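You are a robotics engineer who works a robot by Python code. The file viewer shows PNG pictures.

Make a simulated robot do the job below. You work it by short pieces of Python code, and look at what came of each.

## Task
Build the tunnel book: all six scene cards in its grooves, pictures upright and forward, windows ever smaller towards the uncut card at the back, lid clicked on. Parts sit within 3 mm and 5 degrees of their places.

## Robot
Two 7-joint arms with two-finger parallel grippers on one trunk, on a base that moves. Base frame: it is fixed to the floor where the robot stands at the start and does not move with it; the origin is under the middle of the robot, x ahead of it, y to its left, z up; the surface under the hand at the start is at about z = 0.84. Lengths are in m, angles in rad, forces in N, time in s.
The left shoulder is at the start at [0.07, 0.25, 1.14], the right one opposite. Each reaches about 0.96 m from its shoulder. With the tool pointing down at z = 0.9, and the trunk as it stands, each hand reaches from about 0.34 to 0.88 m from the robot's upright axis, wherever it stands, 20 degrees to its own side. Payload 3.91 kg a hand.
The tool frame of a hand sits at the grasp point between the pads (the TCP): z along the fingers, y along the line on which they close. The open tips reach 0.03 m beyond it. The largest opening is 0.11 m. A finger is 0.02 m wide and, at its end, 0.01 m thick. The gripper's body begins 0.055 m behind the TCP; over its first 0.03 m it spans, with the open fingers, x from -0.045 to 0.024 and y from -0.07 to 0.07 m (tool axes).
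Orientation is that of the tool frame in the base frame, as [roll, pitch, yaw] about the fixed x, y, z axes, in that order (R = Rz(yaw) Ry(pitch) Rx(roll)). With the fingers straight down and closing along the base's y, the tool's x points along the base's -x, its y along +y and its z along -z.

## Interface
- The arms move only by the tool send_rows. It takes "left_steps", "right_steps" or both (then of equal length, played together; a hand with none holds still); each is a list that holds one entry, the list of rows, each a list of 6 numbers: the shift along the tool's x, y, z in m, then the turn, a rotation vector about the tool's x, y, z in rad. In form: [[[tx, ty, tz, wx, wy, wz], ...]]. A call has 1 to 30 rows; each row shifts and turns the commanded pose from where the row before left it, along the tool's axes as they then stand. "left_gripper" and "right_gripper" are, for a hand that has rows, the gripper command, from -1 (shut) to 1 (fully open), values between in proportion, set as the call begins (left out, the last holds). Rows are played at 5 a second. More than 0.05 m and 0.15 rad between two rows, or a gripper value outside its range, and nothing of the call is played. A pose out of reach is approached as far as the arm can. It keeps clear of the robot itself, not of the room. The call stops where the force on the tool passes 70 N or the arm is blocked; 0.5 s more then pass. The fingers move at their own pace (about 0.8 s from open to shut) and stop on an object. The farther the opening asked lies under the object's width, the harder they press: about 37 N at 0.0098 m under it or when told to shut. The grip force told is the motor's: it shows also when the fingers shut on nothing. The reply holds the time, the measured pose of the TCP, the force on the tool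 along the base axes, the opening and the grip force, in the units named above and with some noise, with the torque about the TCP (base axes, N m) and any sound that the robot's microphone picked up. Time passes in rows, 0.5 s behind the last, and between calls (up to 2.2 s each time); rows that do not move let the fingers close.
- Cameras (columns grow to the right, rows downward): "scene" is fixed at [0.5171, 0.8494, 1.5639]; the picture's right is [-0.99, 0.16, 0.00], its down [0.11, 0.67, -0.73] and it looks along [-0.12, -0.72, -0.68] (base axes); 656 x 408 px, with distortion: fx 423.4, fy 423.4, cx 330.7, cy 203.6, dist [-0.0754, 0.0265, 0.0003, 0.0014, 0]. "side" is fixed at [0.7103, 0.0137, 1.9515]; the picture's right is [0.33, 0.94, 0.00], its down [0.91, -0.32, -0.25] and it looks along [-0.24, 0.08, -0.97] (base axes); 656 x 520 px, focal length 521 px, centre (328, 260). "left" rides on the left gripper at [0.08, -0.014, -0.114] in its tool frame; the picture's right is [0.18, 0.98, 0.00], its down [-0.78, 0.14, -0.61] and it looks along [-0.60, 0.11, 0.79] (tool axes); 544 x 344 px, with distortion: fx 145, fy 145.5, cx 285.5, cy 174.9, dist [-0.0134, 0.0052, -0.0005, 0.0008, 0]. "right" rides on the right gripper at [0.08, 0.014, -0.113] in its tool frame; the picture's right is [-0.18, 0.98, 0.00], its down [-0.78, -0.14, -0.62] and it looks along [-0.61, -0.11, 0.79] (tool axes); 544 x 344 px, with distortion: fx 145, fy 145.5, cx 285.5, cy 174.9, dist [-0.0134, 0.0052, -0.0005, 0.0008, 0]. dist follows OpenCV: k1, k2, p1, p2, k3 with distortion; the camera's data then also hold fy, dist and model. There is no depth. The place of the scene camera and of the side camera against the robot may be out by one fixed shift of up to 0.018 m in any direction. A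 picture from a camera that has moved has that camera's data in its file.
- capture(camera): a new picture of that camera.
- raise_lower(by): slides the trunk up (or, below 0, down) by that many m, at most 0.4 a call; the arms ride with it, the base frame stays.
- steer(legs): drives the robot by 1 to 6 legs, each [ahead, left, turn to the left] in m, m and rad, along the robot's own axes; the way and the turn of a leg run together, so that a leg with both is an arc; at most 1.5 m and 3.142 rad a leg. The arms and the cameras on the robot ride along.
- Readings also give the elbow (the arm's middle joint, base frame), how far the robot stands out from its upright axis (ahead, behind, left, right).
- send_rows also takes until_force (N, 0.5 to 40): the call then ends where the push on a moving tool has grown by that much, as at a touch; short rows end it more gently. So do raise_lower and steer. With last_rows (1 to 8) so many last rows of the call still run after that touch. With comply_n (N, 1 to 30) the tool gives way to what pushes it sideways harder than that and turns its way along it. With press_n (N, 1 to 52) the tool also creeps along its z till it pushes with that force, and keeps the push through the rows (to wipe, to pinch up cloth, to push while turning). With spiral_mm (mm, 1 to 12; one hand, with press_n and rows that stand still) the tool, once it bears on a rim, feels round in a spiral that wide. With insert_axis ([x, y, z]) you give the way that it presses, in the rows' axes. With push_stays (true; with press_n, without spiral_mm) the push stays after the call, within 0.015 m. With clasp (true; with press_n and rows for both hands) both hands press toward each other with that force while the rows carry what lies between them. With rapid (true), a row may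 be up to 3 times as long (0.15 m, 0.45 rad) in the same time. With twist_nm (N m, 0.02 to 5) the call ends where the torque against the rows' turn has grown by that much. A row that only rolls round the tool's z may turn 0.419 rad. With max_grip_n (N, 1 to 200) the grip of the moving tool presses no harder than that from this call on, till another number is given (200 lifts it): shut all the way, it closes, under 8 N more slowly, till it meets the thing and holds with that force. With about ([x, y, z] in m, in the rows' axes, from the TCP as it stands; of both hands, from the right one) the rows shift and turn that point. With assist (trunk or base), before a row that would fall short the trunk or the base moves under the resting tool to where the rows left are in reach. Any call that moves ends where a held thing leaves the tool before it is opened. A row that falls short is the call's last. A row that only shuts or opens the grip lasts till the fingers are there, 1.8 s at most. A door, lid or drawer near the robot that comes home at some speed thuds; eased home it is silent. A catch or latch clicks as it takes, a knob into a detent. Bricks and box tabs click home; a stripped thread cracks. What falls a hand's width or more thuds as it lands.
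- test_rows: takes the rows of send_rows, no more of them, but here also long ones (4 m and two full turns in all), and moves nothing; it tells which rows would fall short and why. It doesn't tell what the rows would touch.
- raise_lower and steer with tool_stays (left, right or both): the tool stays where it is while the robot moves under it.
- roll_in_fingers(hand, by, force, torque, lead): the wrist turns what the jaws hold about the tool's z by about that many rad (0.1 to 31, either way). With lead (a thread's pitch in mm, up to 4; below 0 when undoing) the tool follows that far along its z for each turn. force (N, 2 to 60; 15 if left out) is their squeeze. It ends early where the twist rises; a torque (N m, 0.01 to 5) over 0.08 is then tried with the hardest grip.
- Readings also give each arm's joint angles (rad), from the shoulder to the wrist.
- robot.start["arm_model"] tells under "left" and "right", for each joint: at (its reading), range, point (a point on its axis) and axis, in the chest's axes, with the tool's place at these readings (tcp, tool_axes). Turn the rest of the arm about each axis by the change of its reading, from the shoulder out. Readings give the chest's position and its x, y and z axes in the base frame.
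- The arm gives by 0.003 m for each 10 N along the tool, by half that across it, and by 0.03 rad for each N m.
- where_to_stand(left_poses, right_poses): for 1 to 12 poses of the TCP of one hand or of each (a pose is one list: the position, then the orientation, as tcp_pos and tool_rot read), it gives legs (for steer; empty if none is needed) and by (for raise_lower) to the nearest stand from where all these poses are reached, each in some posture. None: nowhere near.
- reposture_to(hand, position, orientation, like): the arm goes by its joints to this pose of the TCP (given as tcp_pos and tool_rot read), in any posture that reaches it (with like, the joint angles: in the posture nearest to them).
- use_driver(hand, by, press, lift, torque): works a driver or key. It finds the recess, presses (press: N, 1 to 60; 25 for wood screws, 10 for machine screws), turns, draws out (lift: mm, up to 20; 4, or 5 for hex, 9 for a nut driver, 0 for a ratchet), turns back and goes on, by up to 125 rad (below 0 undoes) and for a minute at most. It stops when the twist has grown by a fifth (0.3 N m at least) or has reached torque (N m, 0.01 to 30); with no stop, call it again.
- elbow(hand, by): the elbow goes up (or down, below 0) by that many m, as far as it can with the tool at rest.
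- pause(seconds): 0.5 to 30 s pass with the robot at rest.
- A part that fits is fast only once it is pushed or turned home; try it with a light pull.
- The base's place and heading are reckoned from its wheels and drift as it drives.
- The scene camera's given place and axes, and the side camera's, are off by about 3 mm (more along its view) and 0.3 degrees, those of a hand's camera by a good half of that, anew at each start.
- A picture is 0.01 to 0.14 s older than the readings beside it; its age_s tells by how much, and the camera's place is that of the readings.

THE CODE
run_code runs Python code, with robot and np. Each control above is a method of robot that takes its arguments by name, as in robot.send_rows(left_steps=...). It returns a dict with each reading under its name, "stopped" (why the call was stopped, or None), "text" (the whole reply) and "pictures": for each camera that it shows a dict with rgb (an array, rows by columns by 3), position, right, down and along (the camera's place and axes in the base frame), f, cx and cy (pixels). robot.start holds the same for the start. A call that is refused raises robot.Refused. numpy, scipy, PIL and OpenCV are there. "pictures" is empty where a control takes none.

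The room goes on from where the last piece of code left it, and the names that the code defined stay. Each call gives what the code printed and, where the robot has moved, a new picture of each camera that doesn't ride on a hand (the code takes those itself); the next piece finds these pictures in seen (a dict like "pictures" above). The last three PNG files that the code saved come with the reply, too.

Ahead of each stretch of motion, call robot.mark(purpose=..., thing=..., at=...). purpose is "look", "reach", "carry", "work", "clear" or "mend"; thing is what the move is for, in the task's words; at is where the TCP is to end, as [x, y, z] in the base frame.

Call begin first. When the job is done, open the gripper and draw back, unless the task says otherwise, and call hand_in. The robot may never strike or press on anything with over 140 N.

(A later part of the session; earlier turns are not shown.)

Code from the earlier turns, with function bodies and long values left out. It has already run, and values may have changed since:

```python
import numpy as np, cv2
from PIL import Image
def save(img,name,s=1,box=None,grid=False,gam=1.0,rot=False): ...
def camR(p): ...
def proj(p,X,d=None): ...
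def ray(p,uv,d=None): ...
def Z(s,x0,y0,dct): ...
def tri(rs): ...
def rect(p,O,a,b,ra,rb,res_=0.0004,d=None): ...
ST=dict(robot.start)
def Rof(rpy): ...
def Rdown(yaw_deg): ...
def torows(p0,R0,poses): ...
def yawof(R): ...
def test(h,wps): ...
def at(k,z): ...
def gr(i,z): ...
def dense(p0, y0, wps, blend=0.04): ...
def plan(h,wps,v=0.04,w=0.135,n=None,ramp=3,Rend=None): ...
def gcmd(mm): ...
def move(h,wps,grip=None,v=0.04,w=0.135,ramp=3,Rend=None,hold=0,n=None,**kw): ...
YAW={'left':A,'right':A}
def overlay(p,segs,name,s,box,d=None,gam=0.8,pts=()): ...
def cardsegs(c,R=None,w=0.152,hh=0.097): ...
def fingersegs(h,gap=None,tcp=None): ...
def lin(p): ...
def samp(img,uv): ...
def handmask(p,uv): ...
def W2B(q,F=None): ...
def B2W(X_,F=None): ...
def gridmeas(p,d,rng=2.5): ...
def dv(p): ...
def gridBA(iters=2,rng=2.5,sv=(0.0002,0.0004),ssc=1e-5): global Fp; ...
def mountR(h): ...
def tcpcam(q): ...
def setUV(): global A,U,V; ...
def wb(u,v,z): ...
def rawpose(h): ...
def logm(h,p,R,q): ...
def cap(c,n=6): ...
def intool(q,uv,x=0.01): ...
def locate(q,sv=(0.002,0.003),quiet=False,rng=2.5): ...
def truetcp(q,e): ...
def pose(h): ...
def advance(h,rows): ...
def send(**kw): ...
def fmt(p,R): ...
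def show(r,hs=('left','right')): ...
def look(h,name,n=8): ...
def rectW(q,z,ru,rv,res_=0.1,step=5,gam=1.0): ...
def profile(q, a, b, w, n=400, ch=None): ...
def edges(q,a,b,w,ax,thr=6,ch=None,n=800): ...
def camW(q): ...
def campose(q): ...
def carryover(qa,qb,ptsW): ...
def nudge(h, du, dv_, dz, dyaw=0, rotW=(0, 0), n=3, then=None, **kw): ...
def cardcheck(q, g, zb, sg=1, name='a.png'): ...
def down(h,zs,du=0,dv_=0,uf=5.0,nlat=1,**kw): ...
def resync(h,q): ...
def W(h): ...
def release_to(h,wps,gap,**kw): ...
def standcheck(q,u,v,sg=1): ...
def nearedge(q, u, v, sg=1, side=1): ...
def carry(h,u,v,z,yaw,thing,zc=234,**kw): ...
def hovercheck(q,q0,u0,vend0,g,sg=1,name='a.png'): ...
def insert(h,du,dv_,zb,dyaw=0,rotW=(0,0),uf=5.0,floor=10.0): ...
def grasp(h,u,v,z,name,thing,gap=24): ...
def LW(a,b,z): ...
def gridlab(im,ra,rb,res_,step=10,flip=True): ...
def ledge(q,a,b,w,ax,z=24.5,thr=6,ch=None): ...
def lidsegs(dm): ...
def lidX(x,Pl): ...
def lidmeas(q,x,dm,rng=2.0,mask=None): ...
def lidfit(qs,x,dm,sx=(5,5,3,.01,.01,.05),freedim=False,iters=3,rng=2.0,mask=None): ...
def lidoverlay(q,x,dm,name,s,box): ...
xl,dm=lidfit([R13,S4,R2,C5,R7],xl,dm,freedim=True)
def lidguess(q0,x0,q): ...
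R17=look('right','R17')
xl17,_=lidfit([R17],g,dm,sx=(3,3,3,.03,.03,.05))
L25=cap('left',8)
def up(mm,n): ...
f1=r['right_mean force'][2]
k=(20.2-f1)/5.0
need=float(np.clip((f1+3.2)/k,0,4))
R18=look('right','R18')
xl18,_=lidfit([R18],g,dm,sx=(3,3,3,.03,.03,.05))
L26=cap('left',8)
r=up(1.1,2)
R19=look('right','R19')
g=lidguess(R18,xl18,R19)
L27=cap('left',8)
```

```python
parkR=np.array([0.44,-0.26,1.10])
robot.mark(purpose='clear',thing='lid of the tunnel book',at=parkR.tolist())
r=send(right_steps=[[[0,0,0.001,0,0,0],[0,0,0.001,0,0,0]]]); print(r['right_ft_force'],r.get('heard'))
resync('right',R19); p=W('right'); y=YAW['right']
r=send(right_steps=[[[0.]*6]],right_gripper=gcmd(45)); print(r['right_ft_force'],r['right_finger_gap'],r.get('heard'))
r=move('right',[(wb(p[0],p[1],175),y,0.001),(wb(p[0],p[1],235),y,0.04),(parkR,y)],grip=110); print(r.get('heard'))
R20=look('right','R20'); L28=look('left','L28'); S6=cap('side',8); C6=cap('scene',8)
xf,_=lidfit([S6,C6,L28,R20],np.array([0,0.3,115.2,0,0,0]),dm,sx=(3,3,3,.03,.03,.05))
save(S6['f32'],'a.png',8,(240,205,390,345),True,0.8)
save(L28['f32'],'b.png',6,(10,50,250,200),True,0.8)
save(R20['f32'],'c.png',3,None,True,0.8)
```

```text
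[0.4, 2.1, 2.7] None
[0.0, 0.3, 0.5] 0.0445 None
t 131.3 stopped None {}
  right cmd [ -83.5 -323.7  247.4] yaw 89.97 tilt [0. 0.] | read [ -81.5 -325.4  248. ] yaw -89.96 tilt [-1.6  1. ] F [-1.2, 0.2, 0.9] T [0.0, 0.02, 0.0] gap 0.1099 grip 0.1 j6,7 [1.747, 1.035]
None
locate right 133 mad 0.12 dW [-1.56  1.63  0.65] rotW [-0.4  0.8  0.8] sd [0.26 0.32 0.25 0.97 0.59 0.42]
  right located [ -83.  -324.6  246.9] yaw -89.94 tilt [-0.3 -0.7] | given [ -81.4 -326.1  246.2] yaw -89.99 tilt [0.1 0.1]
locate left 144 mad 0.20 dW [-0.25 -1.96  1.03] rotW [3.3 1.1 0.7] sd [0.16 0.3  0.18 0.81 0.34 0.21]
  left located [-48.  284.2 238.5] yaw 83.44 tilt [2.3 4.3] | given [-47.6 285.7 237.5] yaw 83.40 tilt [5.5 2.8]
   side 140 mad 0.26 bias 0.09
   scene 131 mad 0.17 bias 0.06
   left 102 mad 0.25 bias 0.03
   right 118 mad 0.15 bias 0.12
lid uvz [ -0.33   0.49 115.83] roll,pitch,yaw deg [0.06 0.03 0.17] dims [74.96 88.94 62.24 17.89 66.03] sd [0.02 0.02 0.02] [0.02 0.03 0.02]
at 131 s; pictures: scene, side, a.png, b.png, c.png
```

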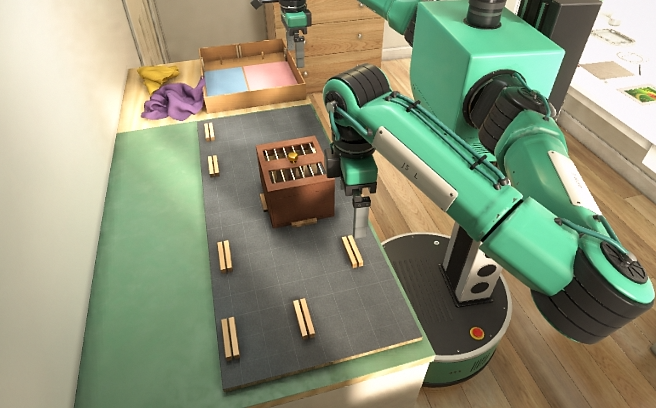

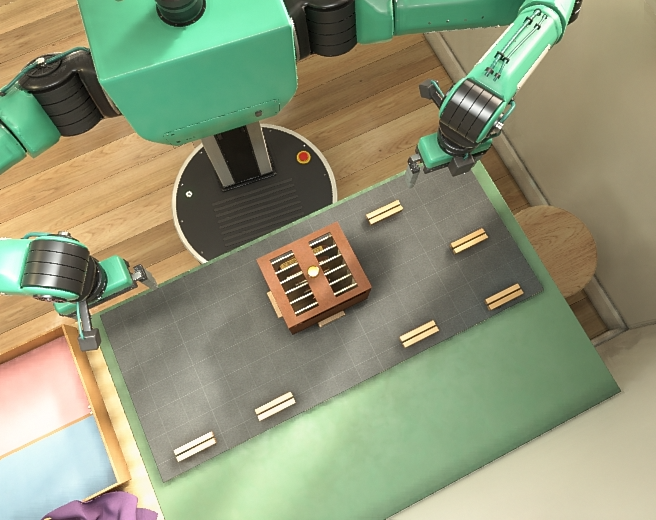

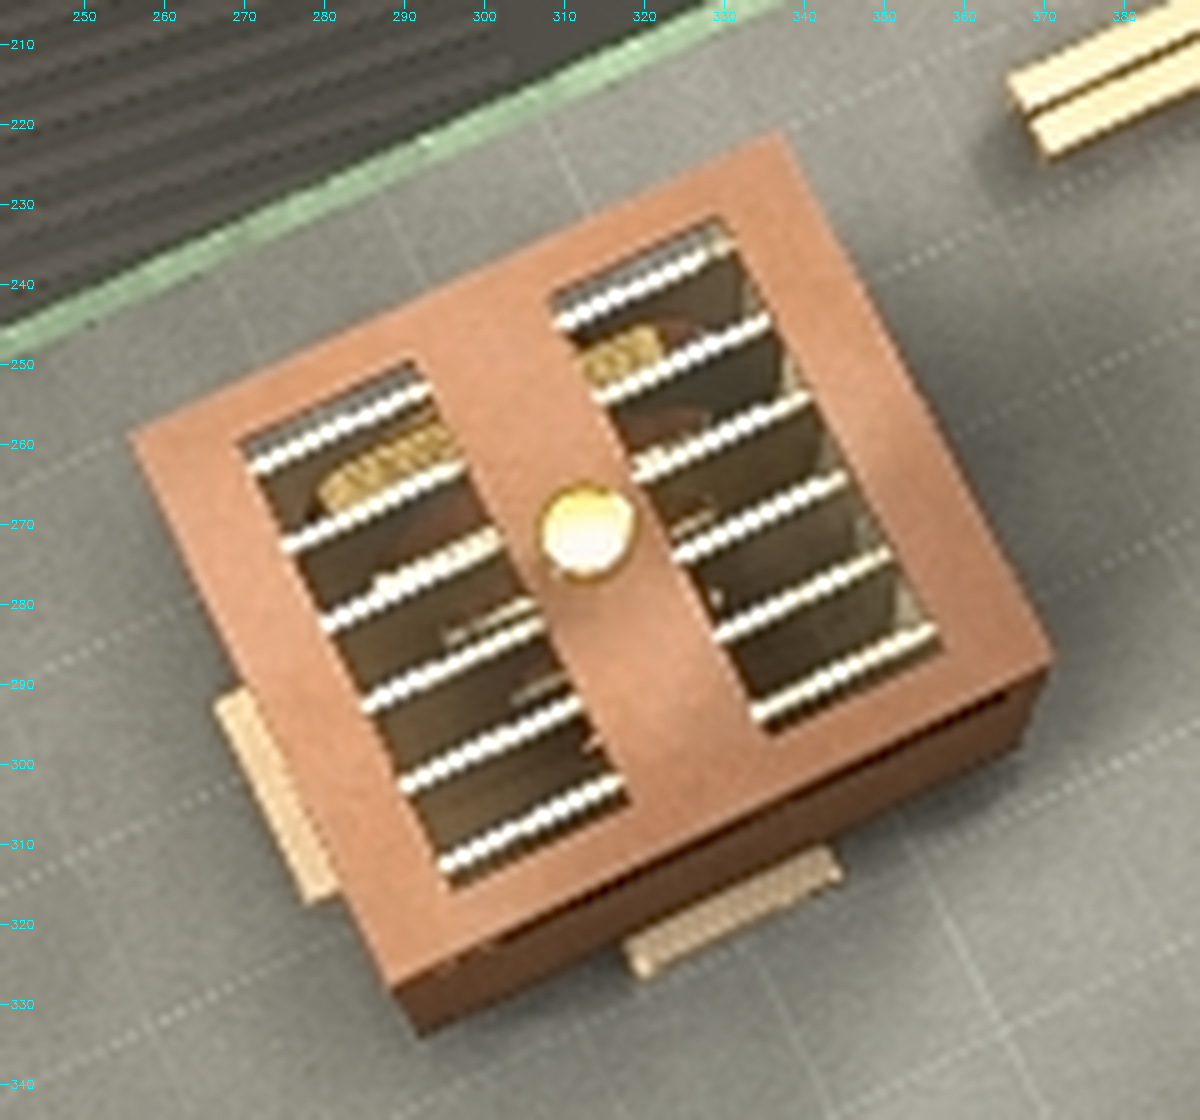

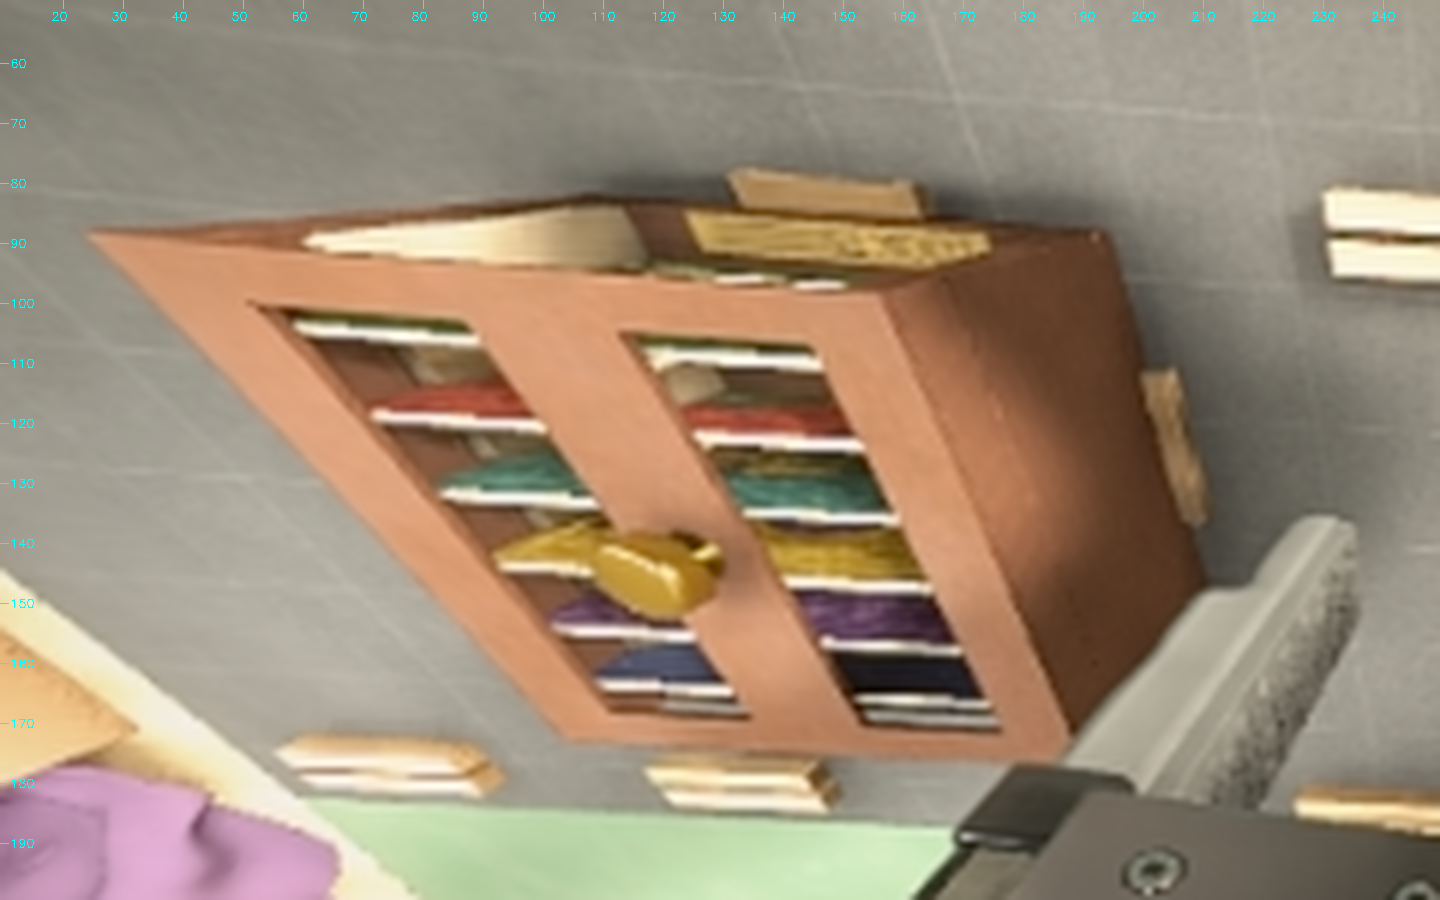

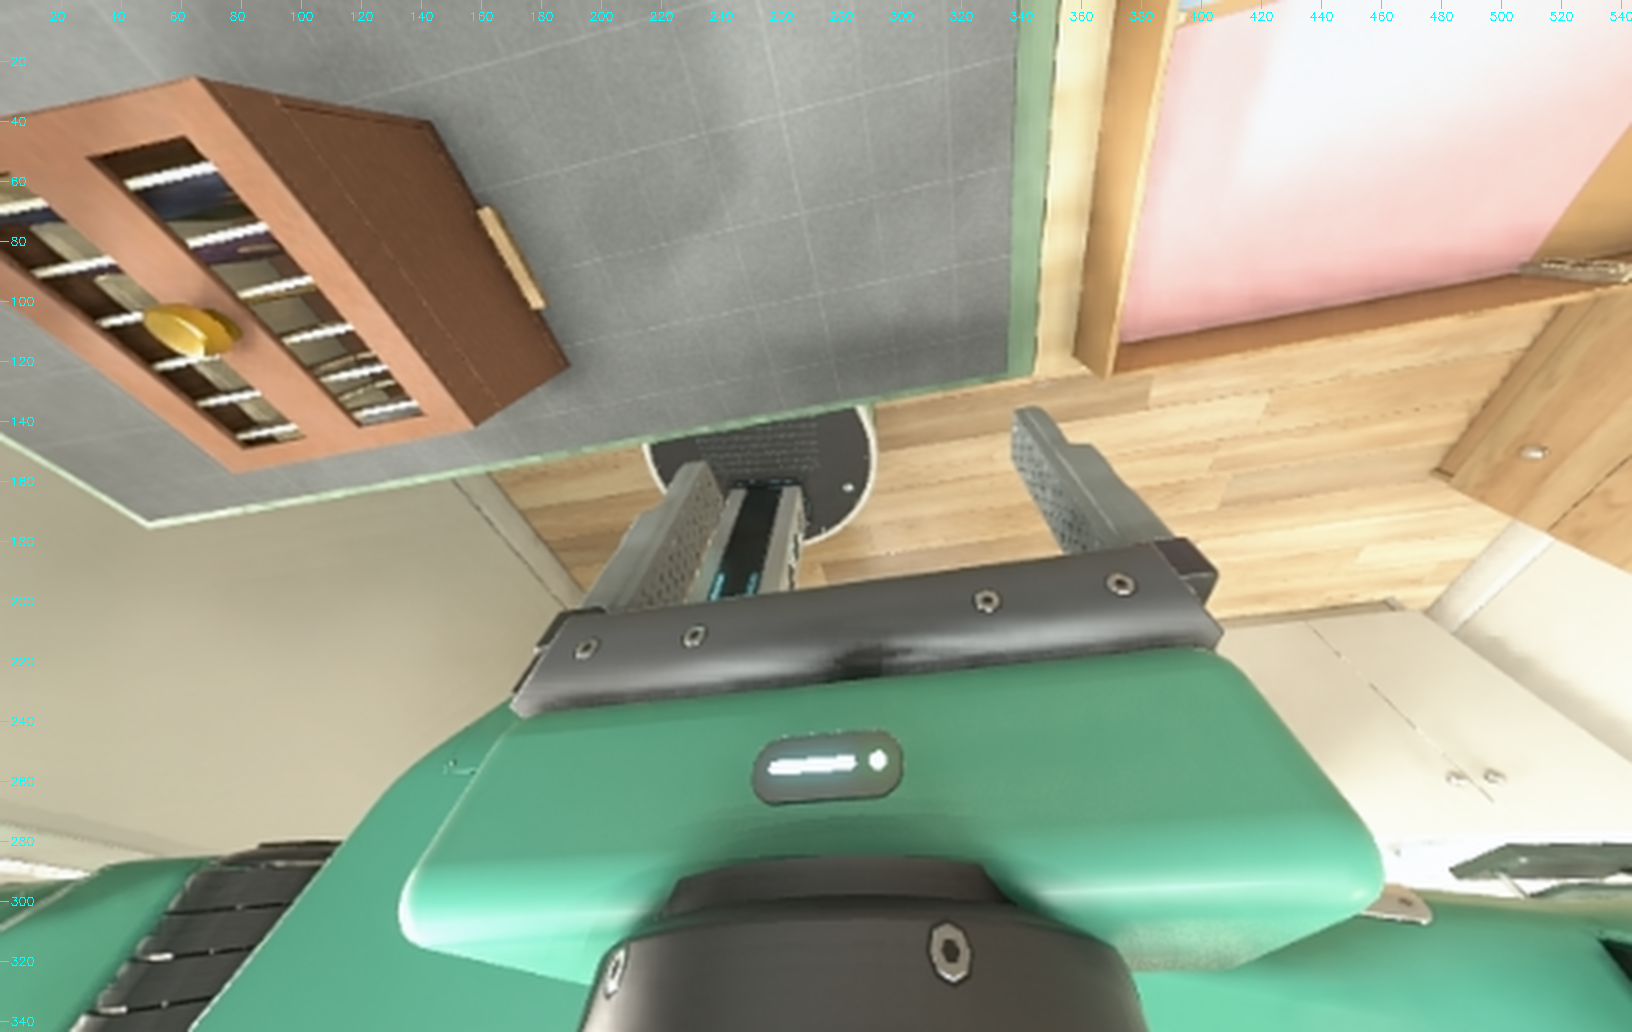

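Request:
hand_in()

```text
Handed in.
```

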